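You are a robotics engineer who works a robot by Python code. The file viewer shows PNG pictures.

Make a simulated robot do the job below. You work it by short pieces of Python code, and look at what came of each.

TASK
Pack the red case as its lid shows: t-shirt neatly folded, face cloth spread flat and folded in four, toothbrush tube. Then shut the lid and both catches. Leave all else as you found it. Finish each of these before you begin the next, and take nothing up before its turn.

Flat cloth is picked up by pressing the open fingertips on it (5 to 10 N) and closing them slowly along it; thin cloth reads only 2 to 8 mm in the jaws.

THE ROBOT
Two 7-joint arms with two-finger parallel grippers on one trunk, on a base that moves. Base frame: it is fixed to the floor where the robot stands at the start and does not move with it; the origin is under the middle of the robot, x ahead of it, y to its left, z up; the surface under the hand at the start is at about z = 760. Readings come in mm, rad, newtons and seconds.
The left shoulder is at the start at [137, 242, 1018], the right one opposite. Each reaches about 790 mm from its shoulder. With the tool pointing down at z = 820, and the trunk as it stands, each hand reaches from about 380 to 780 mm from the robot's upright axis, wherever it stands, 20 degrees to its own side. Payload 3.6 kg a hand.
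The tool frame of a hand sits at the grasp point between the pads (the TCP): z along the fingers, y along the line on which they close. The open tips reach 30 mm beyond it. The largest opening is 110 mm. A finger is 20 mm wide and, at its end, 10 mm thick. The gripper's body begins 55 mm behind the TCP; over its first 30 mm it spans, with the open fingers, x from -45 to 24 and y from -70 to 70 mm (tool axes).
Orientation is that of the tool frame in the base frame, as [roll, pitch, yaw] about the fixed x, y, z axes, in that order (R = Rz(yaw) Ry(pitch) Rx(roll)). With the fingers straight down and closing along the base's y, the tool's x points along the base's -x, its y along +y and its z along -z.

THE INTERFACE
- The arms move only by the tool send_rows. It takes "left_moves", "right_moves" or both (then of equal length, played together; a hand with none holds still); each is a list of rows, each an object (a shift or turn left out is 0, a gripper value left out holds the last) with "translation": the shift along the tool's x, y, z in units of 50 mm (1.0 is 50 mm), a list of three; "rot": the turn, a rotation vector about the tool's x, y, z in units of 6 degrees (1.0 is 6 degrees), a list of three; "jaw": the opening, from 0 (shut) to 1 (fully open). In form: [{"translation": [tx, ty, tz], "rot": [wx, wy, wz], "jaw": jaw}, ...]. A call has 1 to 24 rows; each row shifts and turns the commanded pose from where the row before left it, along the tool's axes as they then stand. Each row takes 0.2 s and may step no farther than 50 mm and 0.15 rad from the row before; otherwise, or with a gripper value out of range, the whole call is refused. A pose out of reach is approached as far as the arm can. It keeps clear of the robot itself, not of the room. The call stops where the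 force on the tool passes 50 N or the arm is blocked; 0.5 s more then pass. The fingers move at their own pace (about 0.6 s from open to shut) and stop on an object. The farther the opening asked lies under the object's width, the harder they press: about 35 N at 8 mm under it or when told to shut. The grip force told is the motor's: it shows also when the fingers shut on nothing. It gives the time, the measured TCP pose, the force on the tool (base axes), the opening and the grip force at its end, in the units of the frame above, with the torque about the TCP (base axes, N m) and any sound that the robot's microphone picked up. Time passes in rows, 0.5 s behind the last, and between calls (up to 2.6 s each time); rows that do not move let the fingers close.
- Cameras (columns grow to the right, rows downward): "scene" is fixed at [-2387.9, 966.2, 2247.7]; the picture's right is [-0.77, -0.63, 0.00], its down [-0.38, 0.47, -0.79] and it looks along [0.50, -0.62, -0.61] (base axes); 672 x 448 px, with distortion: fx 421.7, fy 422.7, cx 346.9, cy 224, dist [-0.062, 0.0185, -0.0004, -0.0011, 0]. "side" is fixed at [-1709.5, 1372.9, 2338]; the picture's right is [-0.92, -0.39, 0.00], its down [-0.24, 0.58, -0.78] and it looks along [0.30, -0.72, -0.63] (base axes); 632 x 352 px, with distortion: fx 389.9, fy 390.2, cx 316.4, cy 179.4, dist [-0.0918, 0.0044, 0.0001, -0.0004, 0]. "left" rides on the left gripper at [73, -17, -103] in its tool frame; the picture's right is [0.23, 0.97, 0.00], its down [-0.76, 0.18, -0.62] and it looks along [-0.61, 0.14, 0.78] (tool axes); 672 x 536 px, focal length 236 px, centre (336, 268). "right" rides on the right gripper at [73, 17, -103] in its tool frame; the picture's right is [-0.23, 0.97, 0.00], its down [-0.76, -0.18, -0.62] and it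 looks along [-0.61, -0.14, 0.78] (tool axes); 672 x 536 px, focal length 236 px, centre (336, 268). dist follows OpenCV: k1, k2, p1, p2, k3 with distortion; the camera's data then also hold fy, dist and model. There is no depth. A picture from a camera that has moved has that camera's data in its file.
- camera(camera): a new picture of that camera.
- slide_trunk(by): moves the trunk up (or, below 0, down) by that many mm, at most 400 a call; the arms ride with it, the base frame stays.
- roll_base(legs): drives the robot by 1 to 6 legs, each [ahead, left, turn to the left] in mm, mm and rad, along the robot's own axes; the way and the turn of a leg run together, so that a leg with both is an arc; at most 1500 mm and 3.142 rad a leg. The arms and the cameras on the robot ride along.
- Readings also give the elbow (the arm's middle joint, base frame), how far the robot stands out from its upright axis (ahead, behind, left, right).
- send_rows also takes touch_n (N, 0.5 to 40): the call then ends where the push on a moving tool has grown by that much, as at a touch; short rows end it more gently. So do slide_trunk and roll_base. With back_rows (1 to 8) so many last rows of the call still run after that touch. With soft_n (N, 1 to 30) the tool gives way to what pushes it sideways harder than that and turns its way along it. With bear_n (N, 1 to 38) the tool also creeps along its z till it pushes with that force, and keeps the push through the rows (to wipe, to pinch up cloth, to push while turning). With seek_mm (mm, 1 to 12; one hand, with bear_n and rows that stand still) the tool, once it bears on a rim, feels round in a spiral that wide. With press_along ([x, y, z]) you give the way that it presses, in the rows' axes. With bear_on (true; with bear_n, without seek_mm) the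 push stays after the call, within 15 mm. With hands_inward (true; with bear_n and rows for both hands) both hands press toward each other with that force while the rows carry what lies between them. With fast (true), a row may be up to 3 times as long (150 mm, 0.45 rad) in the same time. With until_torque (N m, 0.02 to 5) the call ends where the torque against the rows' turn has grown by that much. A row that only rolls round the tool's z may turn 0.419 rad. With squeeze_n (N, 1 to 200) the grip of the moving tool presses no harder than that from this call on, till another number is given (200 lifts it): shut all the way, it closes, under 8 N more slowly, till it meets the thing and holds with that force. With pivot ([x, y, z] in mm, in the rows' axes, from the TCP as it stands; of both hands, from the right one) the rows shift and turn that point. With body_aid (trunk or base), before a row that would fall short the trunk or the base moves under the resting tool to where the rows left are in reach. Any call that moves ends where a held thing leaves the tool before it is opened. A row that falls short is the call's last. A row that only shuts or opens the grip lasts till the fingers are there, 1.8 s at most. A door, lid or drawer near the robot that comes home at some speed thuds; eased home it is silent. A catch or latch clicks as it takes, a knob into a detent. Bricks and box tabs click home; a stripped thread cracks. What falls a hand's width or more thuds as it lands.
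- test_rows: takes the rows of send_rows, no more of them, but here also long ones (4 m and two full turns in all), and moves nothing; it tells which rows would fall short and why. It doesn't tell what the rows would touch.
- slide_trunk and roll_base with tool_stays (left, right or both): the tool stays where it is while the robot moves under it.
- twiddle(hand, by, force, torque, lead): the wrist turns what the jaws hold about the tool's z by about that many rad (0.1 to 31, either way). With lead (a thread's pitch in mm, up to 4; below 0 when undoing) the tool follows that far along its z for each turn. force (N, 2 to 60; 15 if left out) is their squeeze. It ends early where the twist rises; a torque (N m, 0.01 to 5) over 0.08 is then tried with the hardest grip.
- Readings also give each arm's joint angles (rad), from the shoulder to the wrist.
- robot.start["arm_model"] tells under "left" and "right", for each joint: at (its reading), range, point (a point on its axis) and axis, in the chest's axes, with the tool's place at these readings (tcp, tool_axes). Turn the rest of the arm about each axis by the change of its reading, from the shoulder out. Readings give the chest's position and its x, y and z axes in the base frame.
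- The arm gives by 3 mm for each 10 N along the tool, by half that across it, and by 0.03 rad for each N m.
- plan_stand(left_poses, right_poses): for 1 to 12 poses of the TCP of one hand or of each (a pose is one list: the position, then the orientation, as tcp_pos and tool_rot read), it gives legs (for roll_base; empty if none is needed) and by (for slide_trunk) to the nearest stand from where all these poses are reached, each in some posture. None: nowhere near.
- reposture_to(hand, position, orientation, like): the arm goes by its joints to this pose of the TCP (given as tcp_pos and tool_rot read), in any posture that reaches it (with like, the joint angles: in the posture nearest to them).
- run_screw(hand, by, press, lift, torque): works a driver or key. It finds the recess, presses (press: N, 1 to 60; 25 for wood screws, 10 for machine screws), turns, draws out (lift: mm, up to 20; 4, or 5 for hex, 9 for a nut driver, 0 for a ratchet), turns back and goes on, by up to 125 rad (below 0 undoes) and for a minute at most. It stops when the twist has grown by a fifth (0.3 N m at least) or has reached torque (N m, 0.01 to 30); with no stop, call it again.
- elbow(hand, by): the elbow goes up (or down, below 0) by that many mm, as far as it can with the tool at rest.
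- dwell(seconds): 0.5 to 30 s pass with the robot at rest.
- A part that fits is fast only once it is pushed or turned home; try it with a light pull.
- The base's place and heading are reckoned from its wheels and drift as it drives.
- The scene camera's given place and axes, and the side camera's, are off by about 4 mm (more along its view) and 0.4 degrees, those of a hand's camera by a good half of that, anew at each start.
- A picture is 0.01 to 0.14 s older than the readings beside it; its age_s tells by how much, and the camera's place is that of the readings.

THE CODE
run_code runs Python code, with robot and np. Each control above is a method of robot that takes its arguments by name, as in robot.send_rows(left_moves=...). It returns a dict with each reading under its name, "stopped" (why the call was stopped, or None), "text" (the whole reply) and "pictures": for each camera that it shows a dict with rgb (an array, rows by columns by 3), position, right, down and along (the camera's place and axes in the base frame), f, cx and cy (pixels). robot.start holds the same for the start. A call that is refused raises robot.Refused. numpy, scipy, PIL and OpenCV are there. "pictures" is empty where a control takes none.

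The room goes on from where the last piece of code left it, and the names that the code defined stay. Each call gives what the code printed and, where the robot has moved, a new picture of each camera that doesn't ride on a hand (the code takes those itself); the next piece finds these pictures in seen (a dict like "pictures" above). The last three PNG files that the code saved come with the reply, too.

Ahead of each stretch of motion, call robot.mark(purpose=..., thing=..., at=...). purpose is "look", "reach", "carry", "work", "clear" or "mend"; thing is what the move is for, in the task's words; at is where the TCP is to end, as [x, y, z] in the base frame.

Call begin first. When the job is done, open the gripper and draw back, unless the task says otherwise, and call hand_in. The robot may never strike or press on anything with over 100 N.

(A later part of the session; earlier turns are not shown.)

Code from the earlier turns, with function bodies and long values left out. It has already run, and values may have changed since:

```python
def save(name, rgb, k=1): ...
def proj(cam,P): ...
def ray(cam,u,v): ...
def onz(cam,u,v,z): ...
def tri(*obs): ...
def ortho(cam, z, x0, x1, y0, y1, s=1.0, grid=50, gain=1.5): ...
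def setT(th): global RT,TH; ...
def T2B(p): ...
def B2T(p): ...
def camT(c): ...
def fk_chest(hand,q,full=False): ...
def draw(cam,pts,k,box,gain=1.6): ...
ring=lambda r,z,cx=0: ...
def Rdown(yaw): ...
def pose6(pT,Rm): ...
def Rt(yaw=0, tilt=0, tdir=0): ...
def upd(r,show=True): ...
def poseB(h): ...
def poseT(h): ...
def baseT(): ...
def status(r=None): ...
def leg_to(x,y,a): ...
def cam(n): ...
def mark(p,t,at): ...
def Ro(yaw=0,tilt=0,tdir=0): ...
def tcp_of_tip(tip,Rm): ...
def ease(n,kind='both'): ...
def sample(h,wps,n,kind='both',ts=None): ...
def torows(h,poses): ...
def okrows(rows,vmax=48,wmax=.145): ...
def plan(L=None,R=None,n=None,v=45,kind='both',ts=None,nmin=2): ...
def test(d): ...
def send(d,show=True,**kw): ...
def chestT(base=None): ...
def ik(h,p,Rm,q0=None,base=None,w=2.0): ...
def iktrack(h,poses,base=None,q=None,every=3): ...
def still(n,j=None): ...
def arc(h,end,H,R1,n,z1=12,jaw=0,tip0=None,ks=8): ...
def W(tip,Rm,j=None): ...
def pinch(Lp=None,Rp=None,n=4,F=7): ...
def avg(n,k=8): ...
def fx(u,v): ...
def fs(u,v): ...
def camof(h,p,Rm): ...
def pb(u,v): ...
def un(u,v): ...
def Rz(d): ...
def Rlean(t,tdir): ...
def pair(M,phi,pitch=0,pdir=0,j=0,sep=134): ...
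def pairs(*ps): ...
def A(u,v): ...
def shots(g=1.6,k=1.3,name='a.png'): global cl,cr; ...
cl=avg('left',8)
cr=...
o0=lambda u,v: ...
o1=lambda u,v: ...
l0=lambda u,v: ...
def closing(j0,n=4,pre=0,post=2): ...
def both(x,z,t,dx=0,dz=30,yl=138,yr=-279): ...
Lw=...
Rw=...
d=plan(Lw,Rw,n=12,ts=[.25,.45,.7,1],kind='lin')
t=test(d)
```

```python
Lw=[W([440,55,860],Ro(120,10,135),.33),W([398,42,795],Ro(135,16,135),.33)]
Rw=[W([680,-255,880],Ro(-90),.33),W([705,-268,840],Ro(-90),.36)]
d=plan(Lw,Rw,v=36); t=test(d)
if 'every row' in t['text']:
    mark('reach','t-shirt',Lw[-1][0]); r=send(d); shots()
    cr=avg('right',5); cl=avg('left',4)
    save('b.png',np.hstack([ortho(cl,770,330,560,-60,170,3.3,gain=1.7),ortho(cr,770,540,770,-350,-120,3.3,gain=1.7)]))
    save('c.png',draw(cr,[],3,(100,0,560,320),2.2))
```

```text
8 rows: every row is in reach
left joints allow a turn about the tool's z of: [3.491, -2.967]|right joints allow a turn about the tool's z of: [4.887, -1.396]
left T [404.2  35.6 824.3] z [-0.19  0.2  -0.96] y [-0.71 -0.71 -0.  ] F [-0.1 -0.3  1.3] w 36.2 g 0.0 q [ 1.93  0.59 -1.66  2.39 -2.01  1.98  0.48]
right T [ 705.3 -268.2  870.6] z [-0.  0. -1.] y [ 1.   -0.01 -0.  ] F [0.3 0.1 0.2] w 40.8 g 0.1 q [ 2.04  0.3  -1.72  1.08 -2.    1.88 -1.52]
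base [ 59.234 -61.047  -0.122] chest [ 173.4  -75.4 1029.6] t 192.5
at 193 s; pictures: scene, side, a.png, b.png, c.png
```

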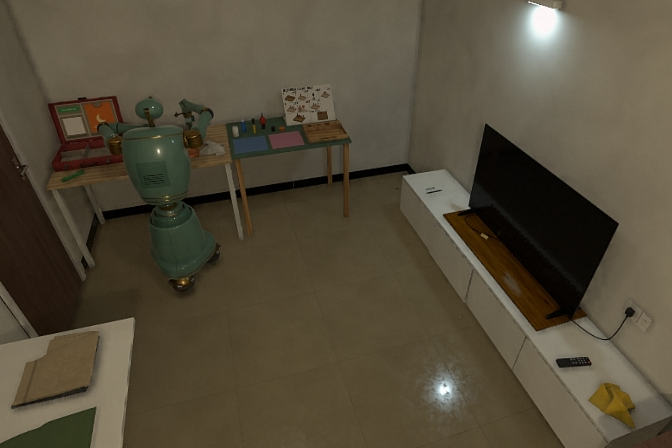

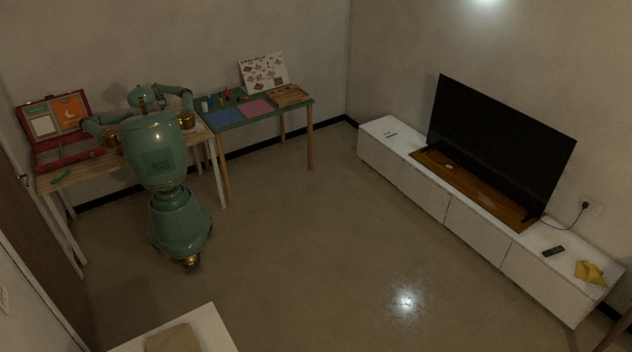

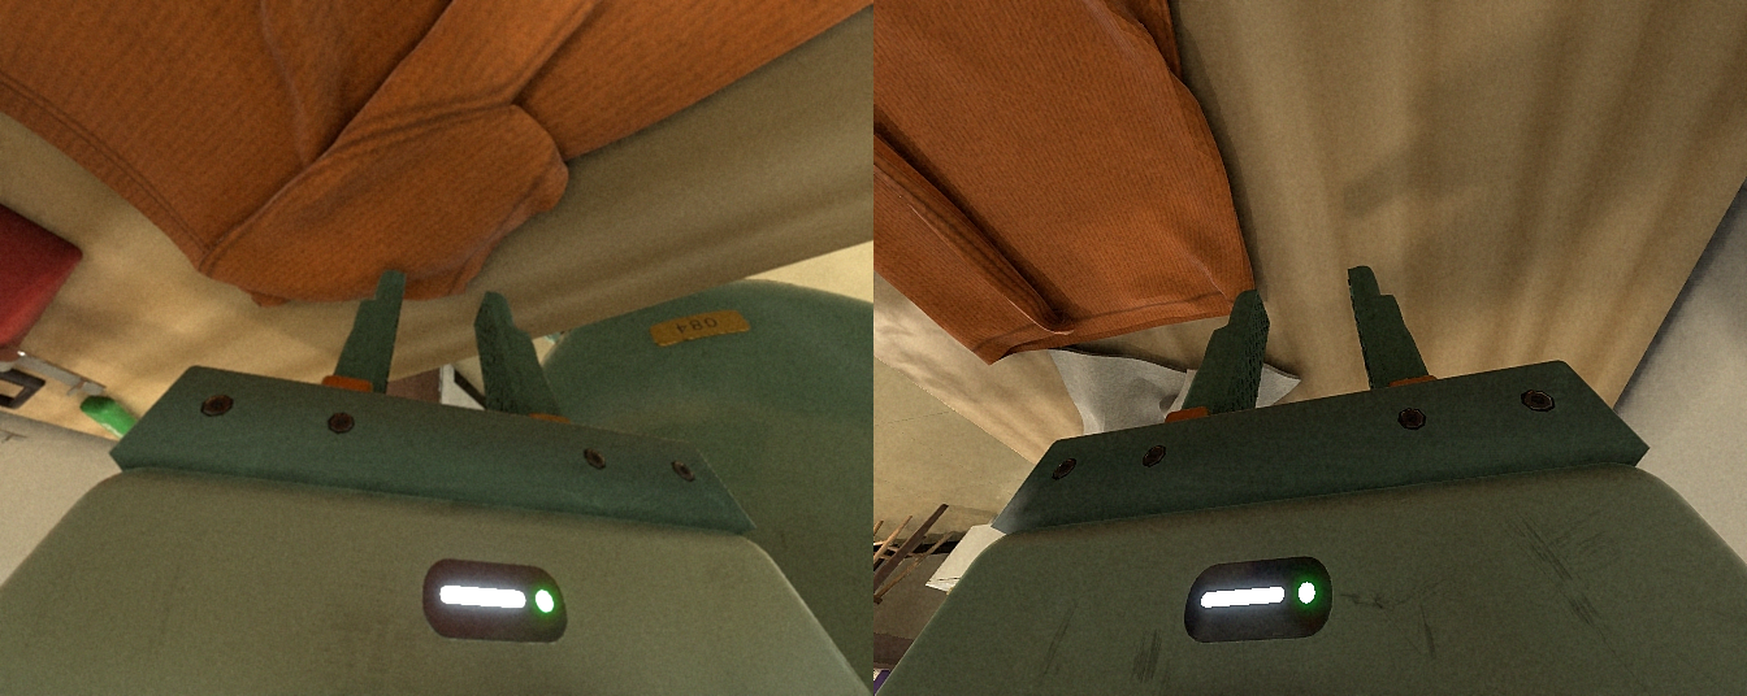

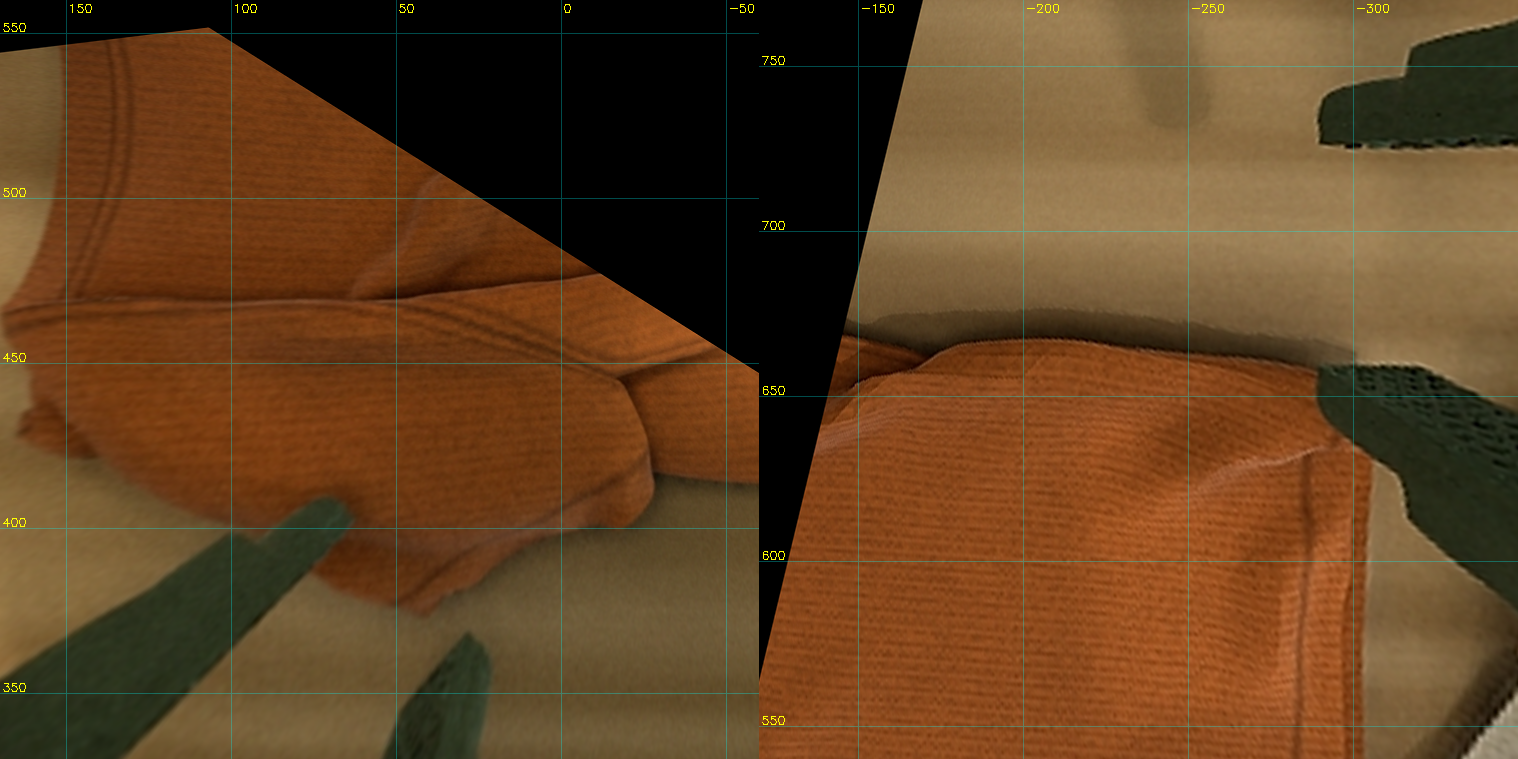

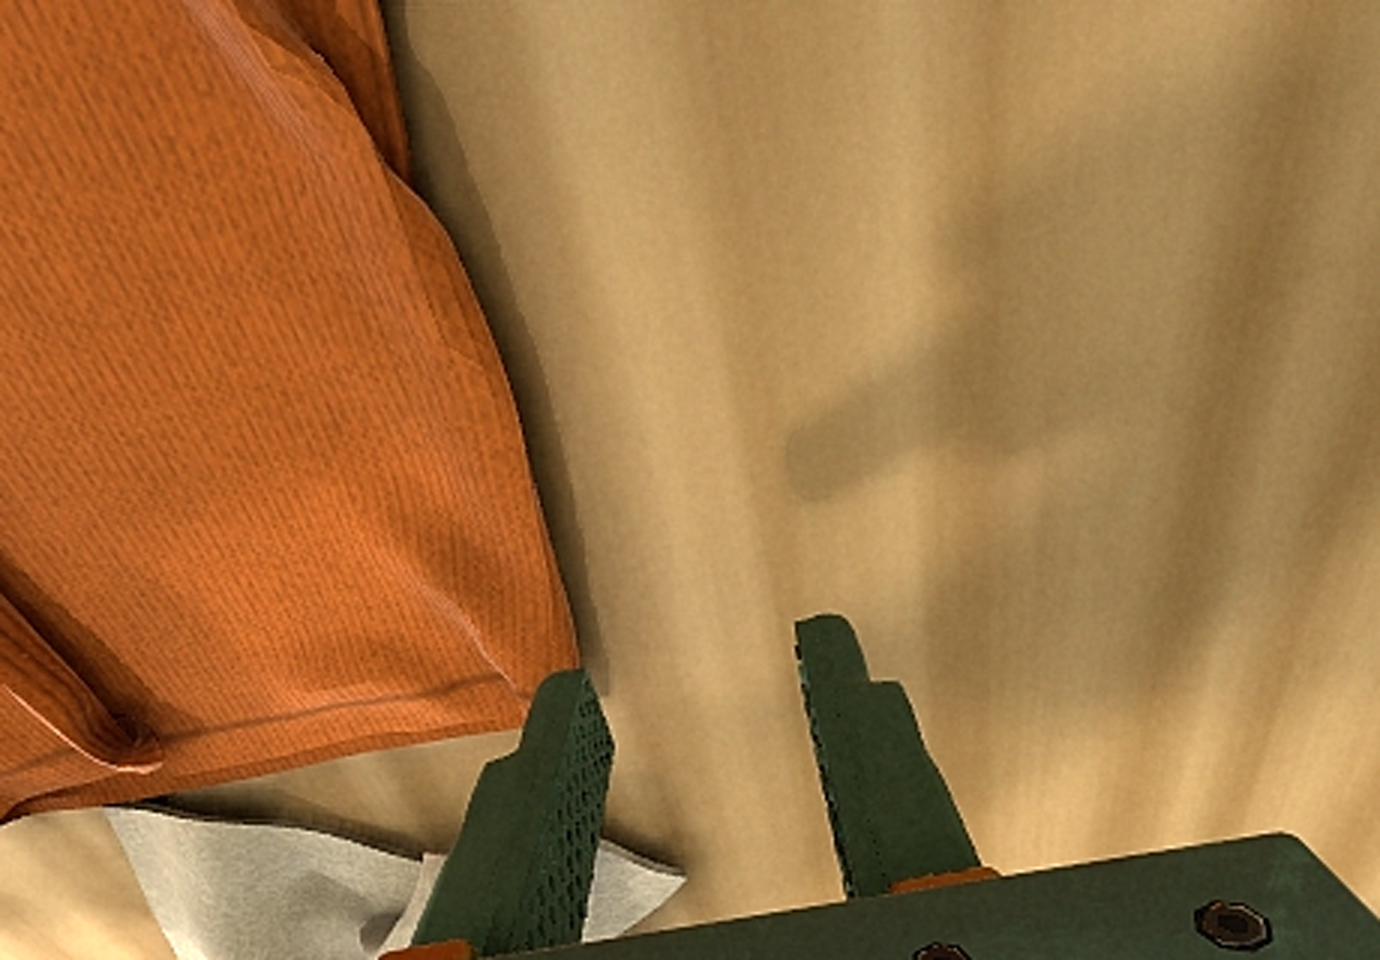

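```python
mark('work','t-shirt',[400,45,797])
pinch(W([396,49,772],Ro(135,16,135),.33),None,n=4,F=6)
shots()
```

```text
touch [('left', array([402.6,  42. , 805.2]), [-0.3, -0.1, 0.9])]
left joints allow a turn about the tool's z of: [3.665, -3.142]
left T [401.3  43.9 798.4] z [-0.2   0.19 -0.96] y [-0.71 -0.71  0.  ] F [ 0.7 -0.1  5. ] w 1.8 g 35.5 q [ 1.88  0.61 -1.72  2.4  -2.08  1.94  0.49]
right T [ 705.2 -268.3  870.7] z [-0.  0. -1.] y [ 1.   -0.01 -0.  ] F [0.1 0.2 0.2] w 40.8 g 0.2 q [ 2.04  0.3  -1.72  1.08 -2.    1.88 -1.52]
base [ 59.373 -61.076  -0.122] chest [ 173.4  -75.4 1029.5] t 197.0
at 197 s; pictures: scene, side, a.png
```

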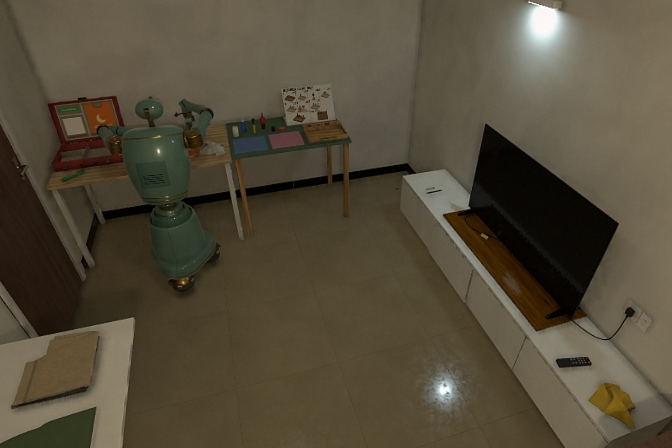

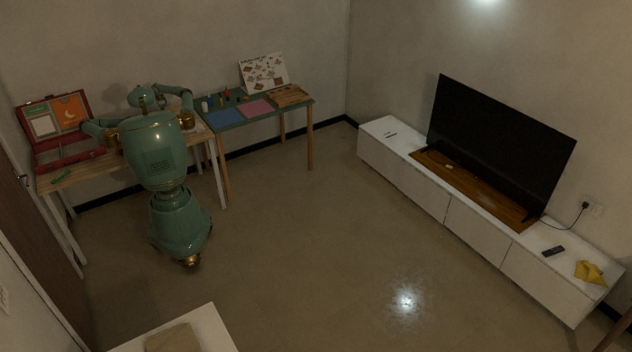

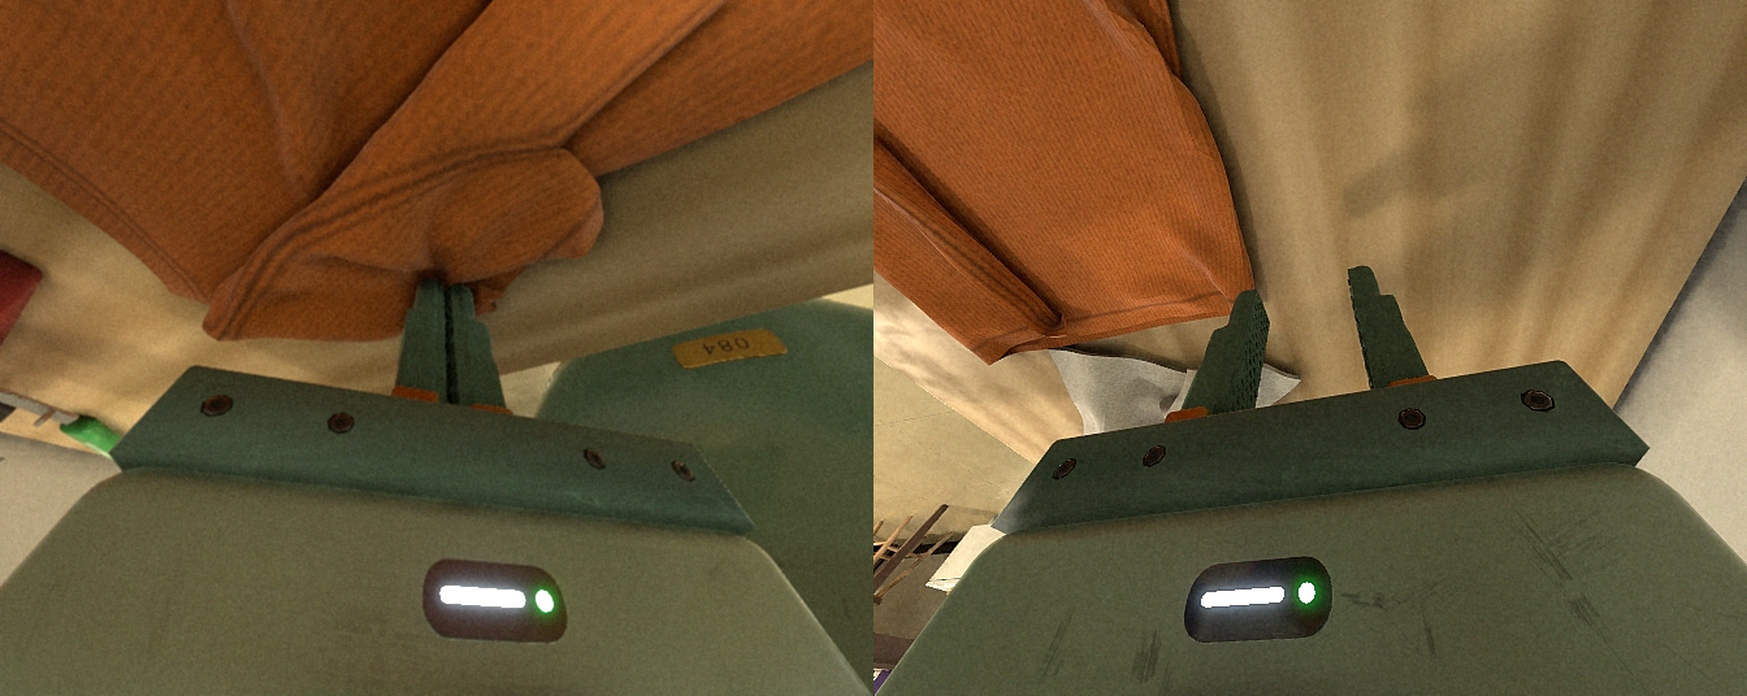

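```python
PL=arc('left',(546,50),58,Ro(105,25,170),10,z1=20)
d={'left_moves':torows('left',PL)}; t=test(d)
if 'every row' in t['text'] and okrows(d['left_moves']):
    mark('work','t-shirt',PL[-1][0]); send(d); shots()
    save('b.png',ortho(cl,772,350,700,-100,220,2.5,gain=1.7))
```

```text
10 rows: every row is in reach
left joints allow a turn about the tool's z of: [2.094, -4.189]
left T [558.4  49.  808.4] z [-0.41  0.07 -0.91] y [-0.88 -0.27  0.38] F [-0.4 -0.8  0.8] w 1.8 g 34.6 q [ 1.97  0.62 -1.8   1.71 -1.82  1.97 -0.78]
right T [ 705.4 -268.3  870.7] z [-0.  0. -1.] y [ 1.   -0.01 -0.  ] F [-0.1  0.1  0. ] w 40.8 g 0.1 q [ 2.05  0.3  -1.72  1.08 -2.    1.88 -1.52]
base [ 59.317 -60.992  -0.122] chest [ 173.6  -75.4 1029.5] t 199.5
at 200 s; pictures: scene, side, a.png, b.png
```

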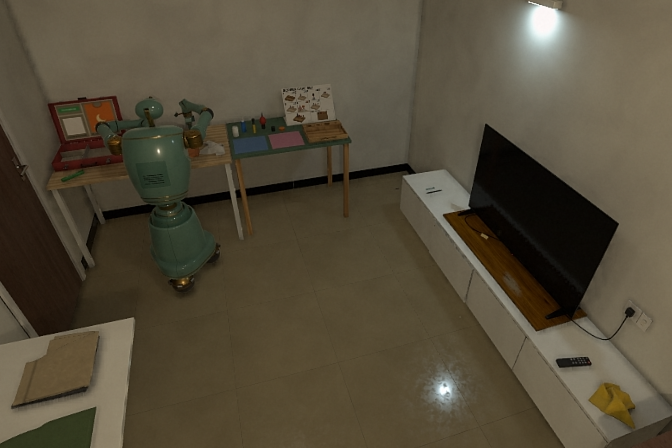

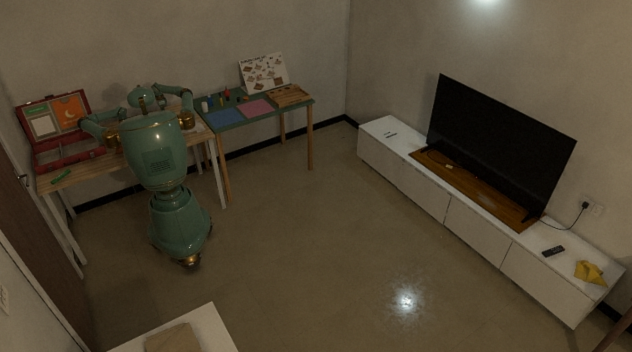

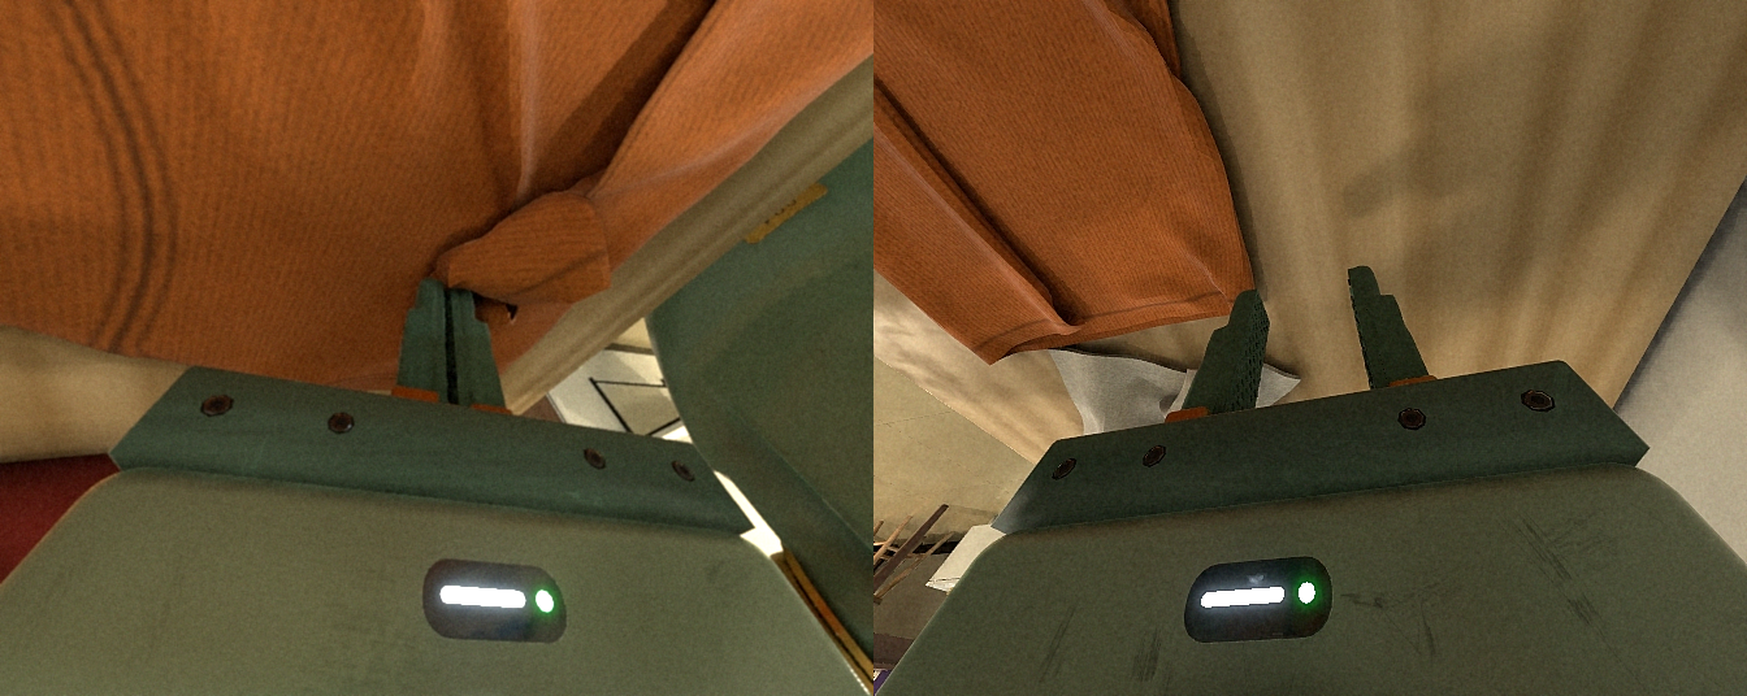

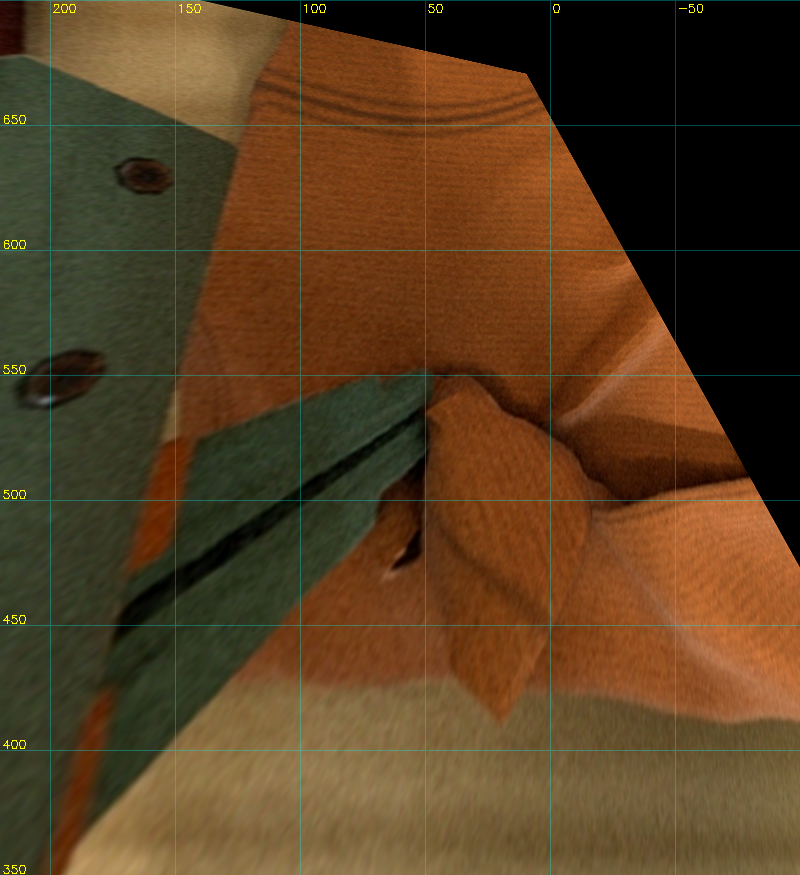

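```python
Lw=[W([548,50,784],Ro(103,20,172),.22),W([575,48,782],Ro(98,10,175),.24),W([603,46,785],Ro(92),.24),W([625,45,835],Ro(90),.26),W([660,20,925],Ro(90),.33)]
d=plan(Lw,None,n=13,ts=np.array([3,5,7,9.5,13])/13,kind='lin'); print([okrows(v) for v in d.values()]); t=test(d)
if 'every row' in t['text']:
    mark('clear','t-shirt',Lw[-1][0]); send(d); shots(); cl=avg('left',4)
    save('b.png',ortho(cl,770,370,830,-170,220,2.4,gain=1.7))
```

```text
[True]
13 rows: every row is in reach
left joints allow a turn about the tool's z of: [1.745, -4.538]
left T [659.6  19.9 955.6] z [-0.01 -0.   -1.  ] y [-1.   -0.    0.01] F [ 0.4  0.9 -0.3] w 36.8 g 0.1 q [ 2.28  0.52 -1.74  1.5  -1.89  1.98 -1.14]
right T [ 705.3 -268.2  870.6] z [-0.  0. -1.] y [ 1.   -0.01 -0.  ] F [-0.2  0.2  0.3] w 40.8 g 0.0 q [ 2.04  0.3  -1.72  1.08 -2.    1.88 -1.52]
base [ 59.234 -61.047  -0.122] chest [ 173.6  -75.3 1029.5] t 202.6
at 203 s; pictures: scene, side, a.png, b.png
```

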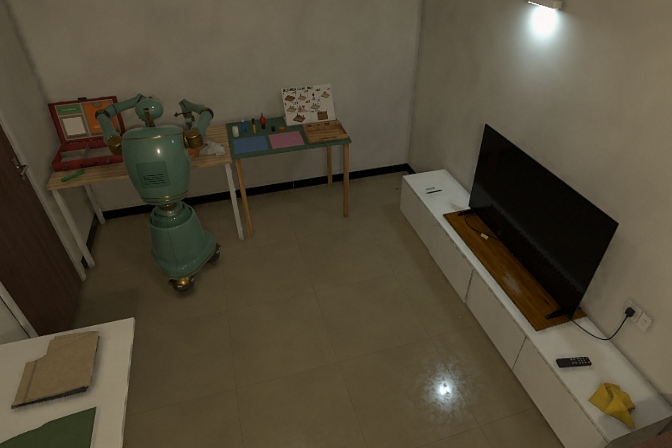

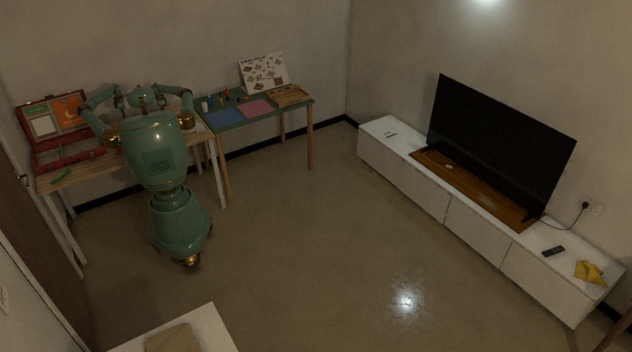

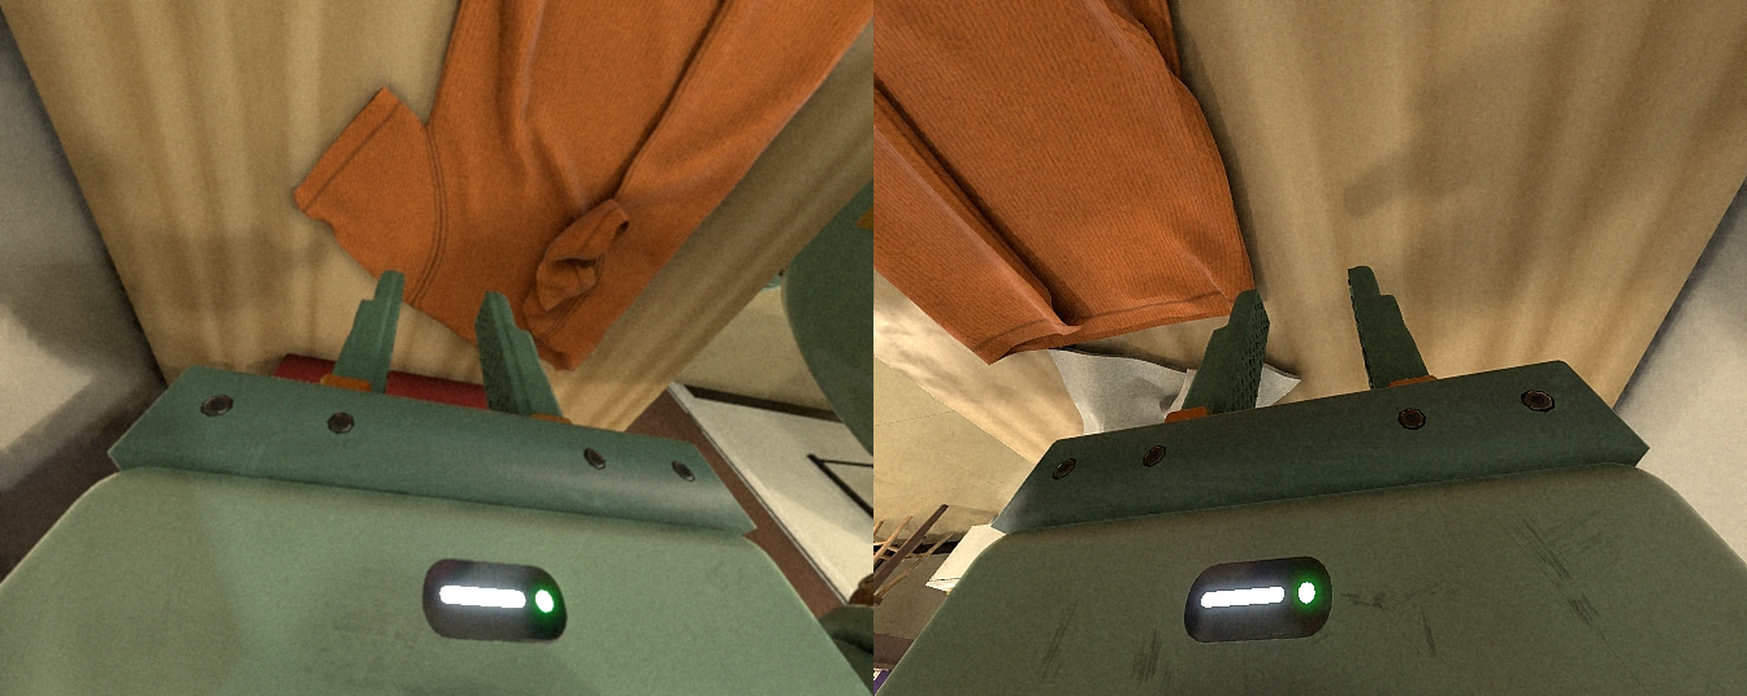

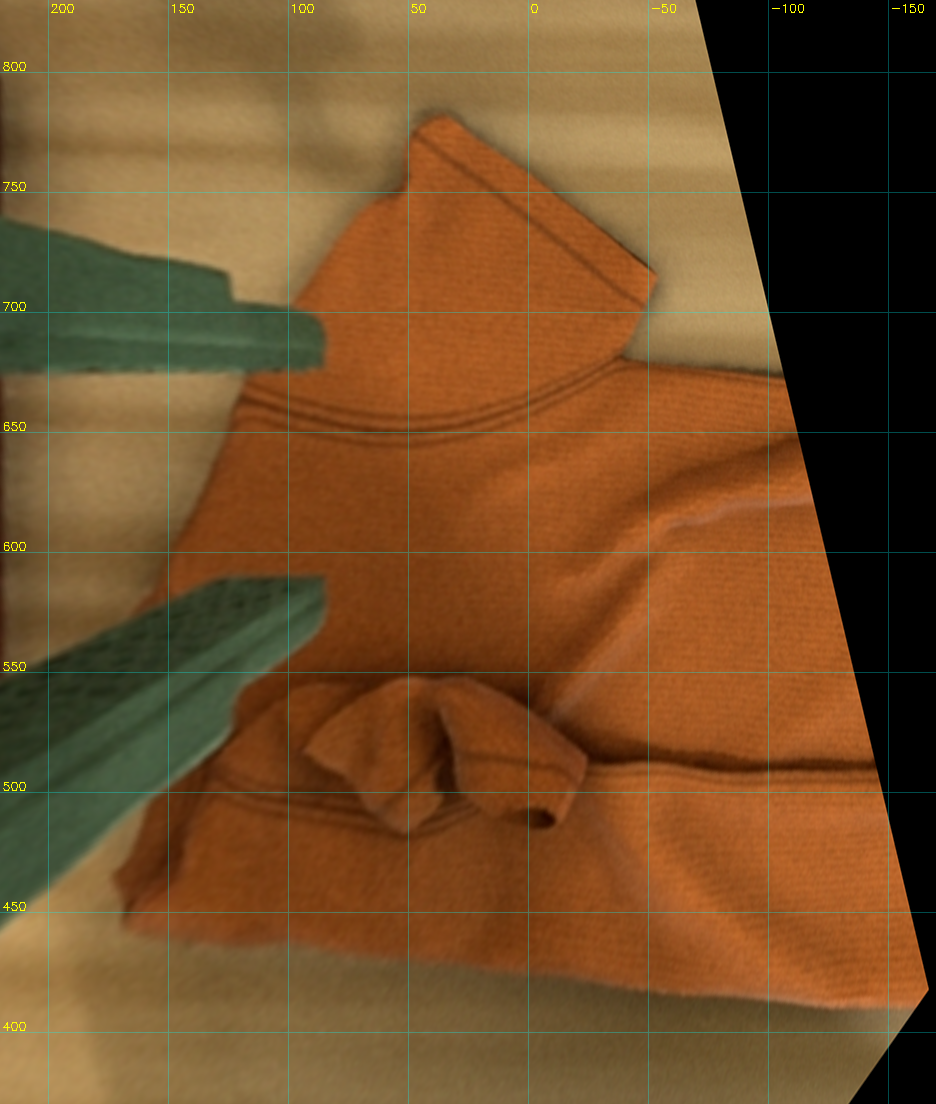

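```python
cl0=cl
Lw=[W([560,40,875],Ro(90),.36),W([505,50,832],Ro(90),.36)]
d=plan(Lw,None,v=36); t=test(d)
if 'every row' in t['text']:
    mark('mend','t-shirt',Lw[-1][0]); send(d); cl=avg('left',6)
    save('a.png',np.hstack([draw(cl0,[],5,(370,130,520,290),2.4),draw(cl,[],4,(240,90,460,290),2.4)]))
    save('b.png',ortho(cl,785,400,620,-60,180,3.5,gain=1.9))
```

```text
7 rows: every row is in reach
left joints allow a turn about the tool's z of: [2.443, -4.189]
left T [505.5  50.  860.4] z [ 0. -0. -1.] y [-1. -0. -0.] F [0.4 0.4 0.2] w 39.8 g 0.0 q [ 2.1   0.8  -1.69  2.27 -2.02  1.81 -0.56]
right T [ 705.3 -268.2  870.8] z [-0.  0. -1.] y [ 1.   -0.01 -0.  ] F [0.  0.4 0. ] w 40.8 g 0.1 q [ 2.04  0.3  -1.72  1.08 -2.    1.88 -1.52]
base [ 59.317 -60.992  -0.122] chest [ 173.5  -75.2 1029.5] t 204.3
at 204 s; pictures: scene, side, a.png, b.png
```

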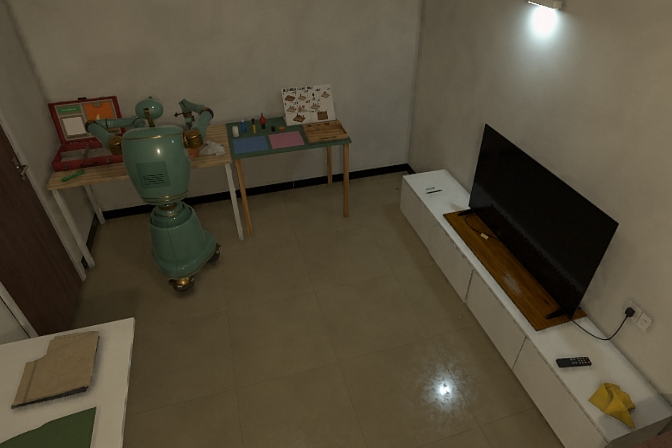

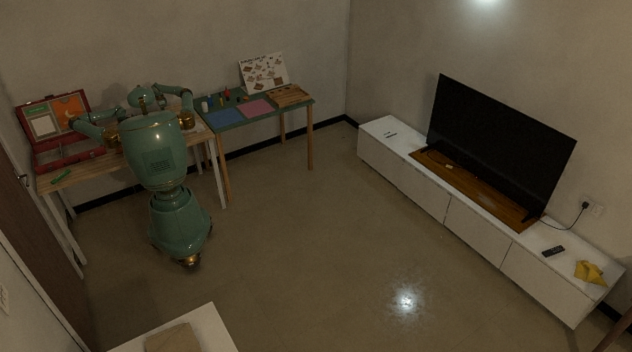

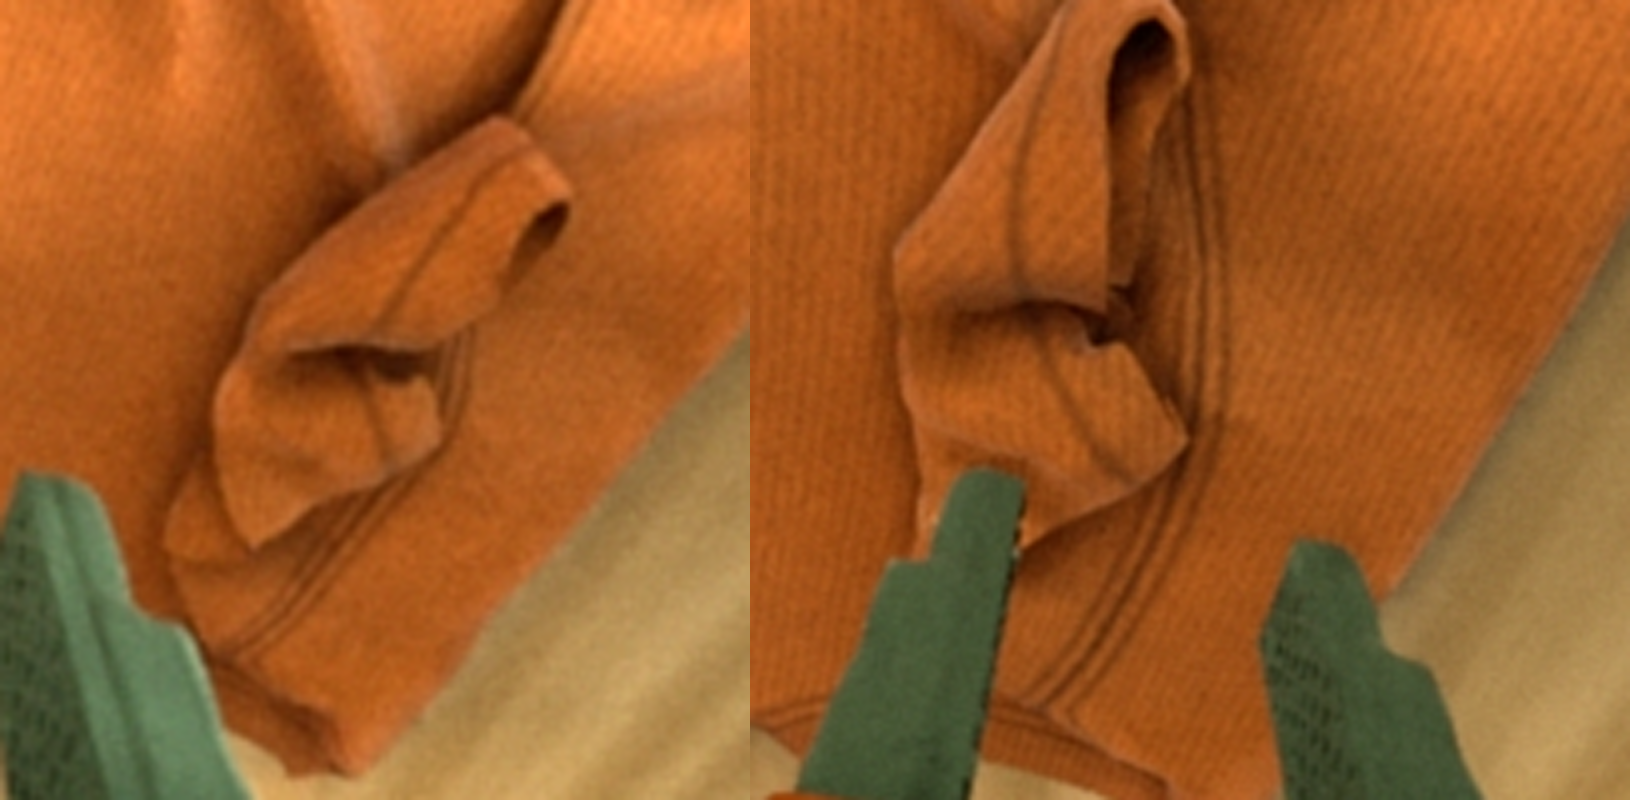

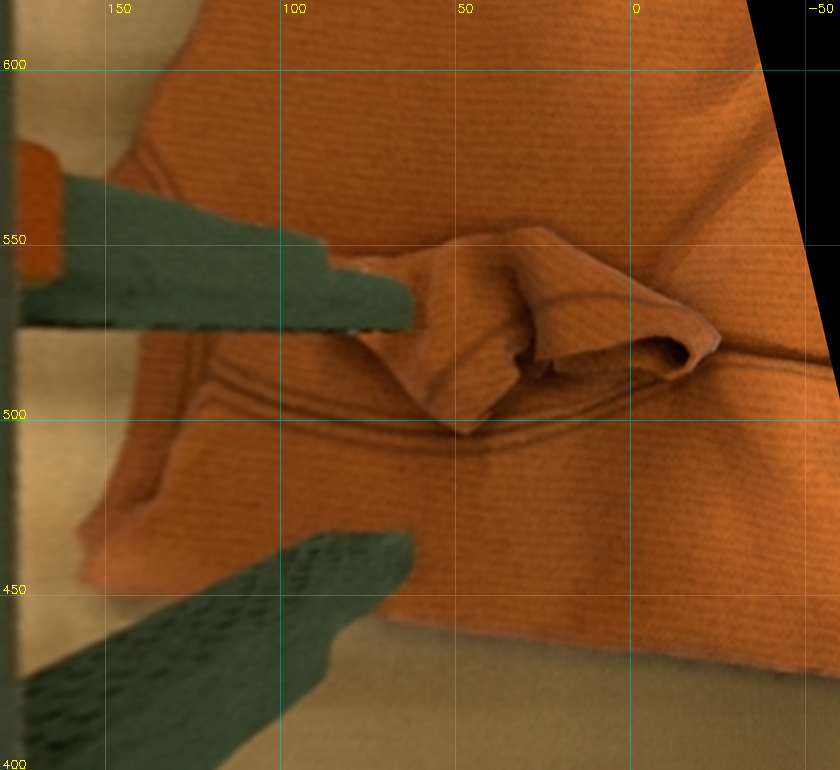

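```python
mark('mend','t-shirt',[505,44,807])
send(plan([W([505,45,800],Ro(90),.29),W([505,44,776],Ro(90),.29)],None,n=4),show=False)
r=send({'left_moves':closing(.29,3)}); shots()
```

```text
left joints allow a turn about the tool's z of: [2.618, -4.014]
left T [505.4  44.3 806.4] z [ 0.    0.01 -1.  ] y [-1.    0.01 -0.  ] F [0.3 0.7 0.5] w 2.8 g 3.7 q [ 1.99  0.77 -1.76  2.26 -2.13  1.72 -0.5 ]
right T [ 705.3 -268.3  870.7] z [-0.  0. -1.] y [ 1.   -0.01 -0.  ] F [-0.1  0.2  0.1] w 40.8 g 0.1 q [ 2.04  0.3  -1.72  1.08 -2.    1.88 -1.52]
base [ 59.317 -60.992  -0.122] chest [ 173.6  -75.4 1029.5] t 212.1
at 212 s; pictures: scene, side, a.png
```

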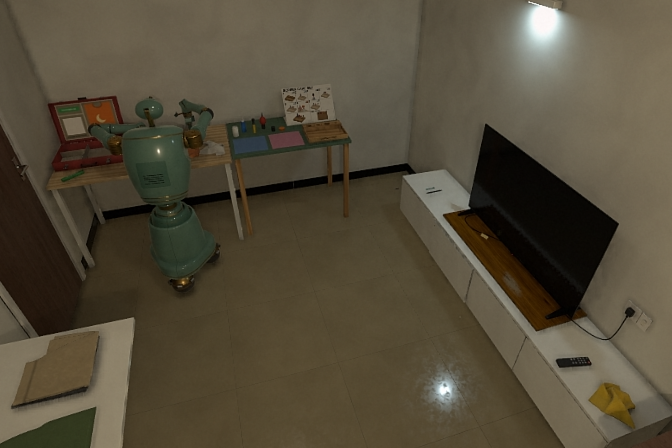

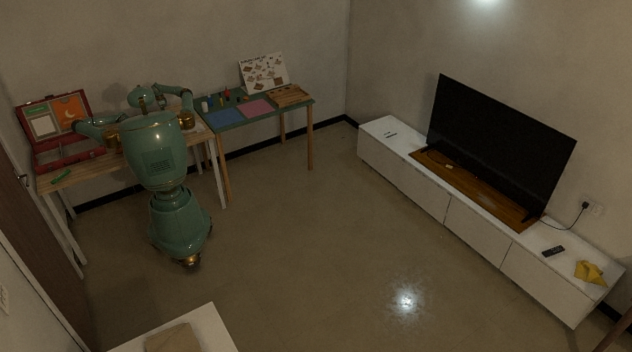

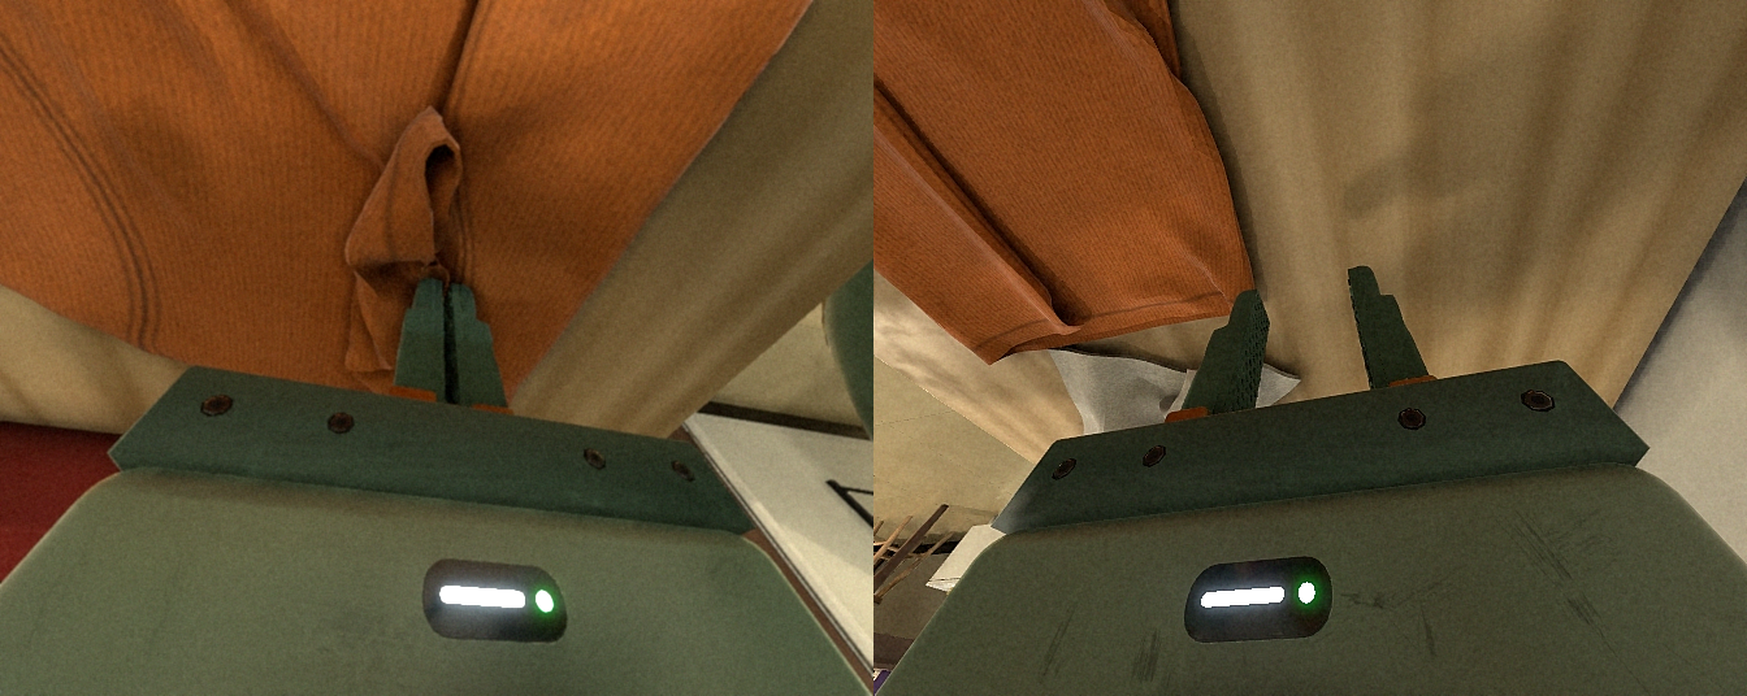

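```python
Lw=[W([505,44,777],Ro(90),0),W([492,48,850],Ro(90,3,180),0),W([440,55,912],Ro(90,10,180),0),W([378,60,905],Ro(90,17,180),0)]
d=plan(Lw,None,n=12,ts=[.17,.45,.75,1],kind='lin'); print([okrows(v) for v in d.values()]); t=test(d)
if 'every row' in t['text']:
    mark('mend','t-shirt',[578,42,812]); r=send(d); shots()
```

```text
[True]
12 rows: every row is in reach
left joints allow a turn about the tool's z of: [2.443, -3.316]
left T [386.9  60.5 933.6] z [-0.29 -0.01 -0.96] y [-0.96 -0.    0.29] F [ 0.2 -0.6  0.2] w 2.8 g 3.5 q [ 2.17  0.84 -1.45  2.45 -1.54  1.92 -0.43]
right T [ 705.2 -268.3  870.8] z [-0.  0. -1.] y [ 1.   -0.01 -0.  ] F [0.1 0.2 0.4] w 40.8 g 0.0 q [ 2.05  0.31 -1.72  1.08 -2.    1.88 -1.52]
base [ 59.373 -61.076  -0.122] chest [ 174.1  -75.5 1028.2] t 215.1
at 215 s; pictures: scene, side, a.png
```

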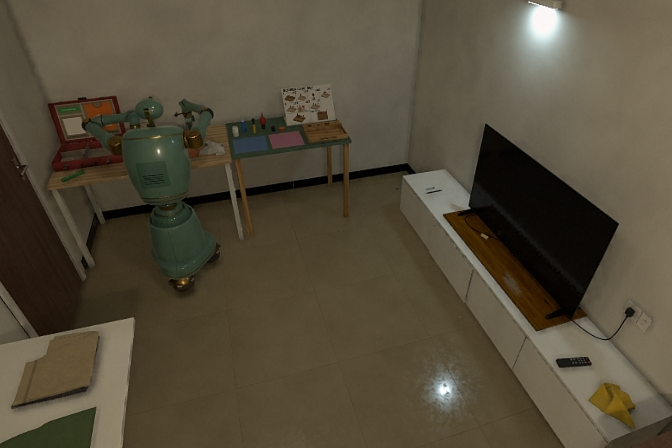

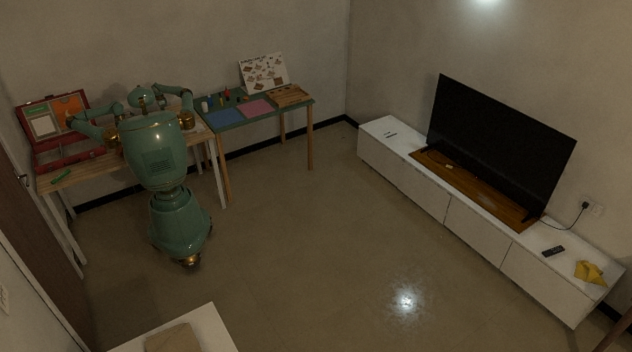

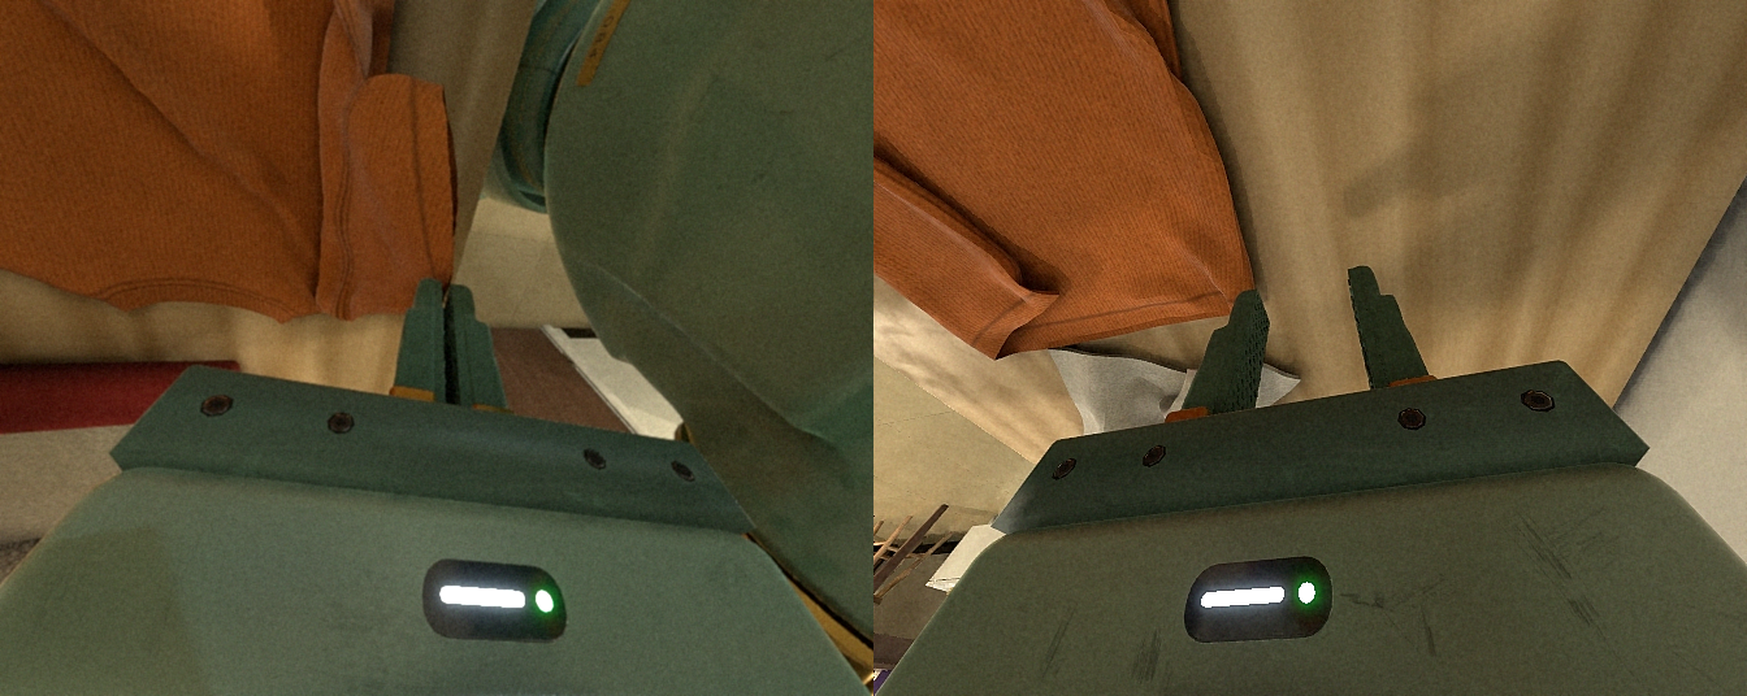

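```python
Lw=[W([365,62,942],Ro(90,20,180),0),W([342,64,895],Ro(90,28,180),0),W([400,58,890],Ro(90,24,180),0),W([490,48,868],Ro(90,24,180),0),W([546,43,822],Ro(90,28,180),0),W([566,41,783],Ro(90,32,180),0)]
d=plan(Lw,None,n=18); print([okrows(v) for v in d.values()]); t=test(d)
if 'every row' in t['text']:
    mark('mend','t-shirt',Lw[-1][0]); r=send(d); shots()
    save('b.png',ortho(cl,772,350,700,-100,220,2.5,gain=1.7))
```

```text
[True]
18 rows: every row is in reach
left joints allow a turn about the tool's z of: [1.745, -4.712]
left T [581.   40.3 807.2] z [-0.53  0.   -0.85] y [-0.85  0.    0.53] F [-0.  -0.9  0.6] w 2.8 g 3.8 q [ 1.94  0.55 -1.82  1.49 -1.71  2.03 -1.24]
right T [ 705.4 -268.3  870.6] z [-0.  0. -1.] y [ 1.   -0.01 -0.  ] F [-0.1  0.2  0.4] w 40.8 g 0.1 q [ 2.05  0.3  -1.72  1.08 -2.    1.88 -1.52]
base [ 59.234 -61.047  -0.122] chest [ 173.7  -75.3 1029.1] t 220.1
at 220 s; pictures: scene, side, a.png, b.png
```

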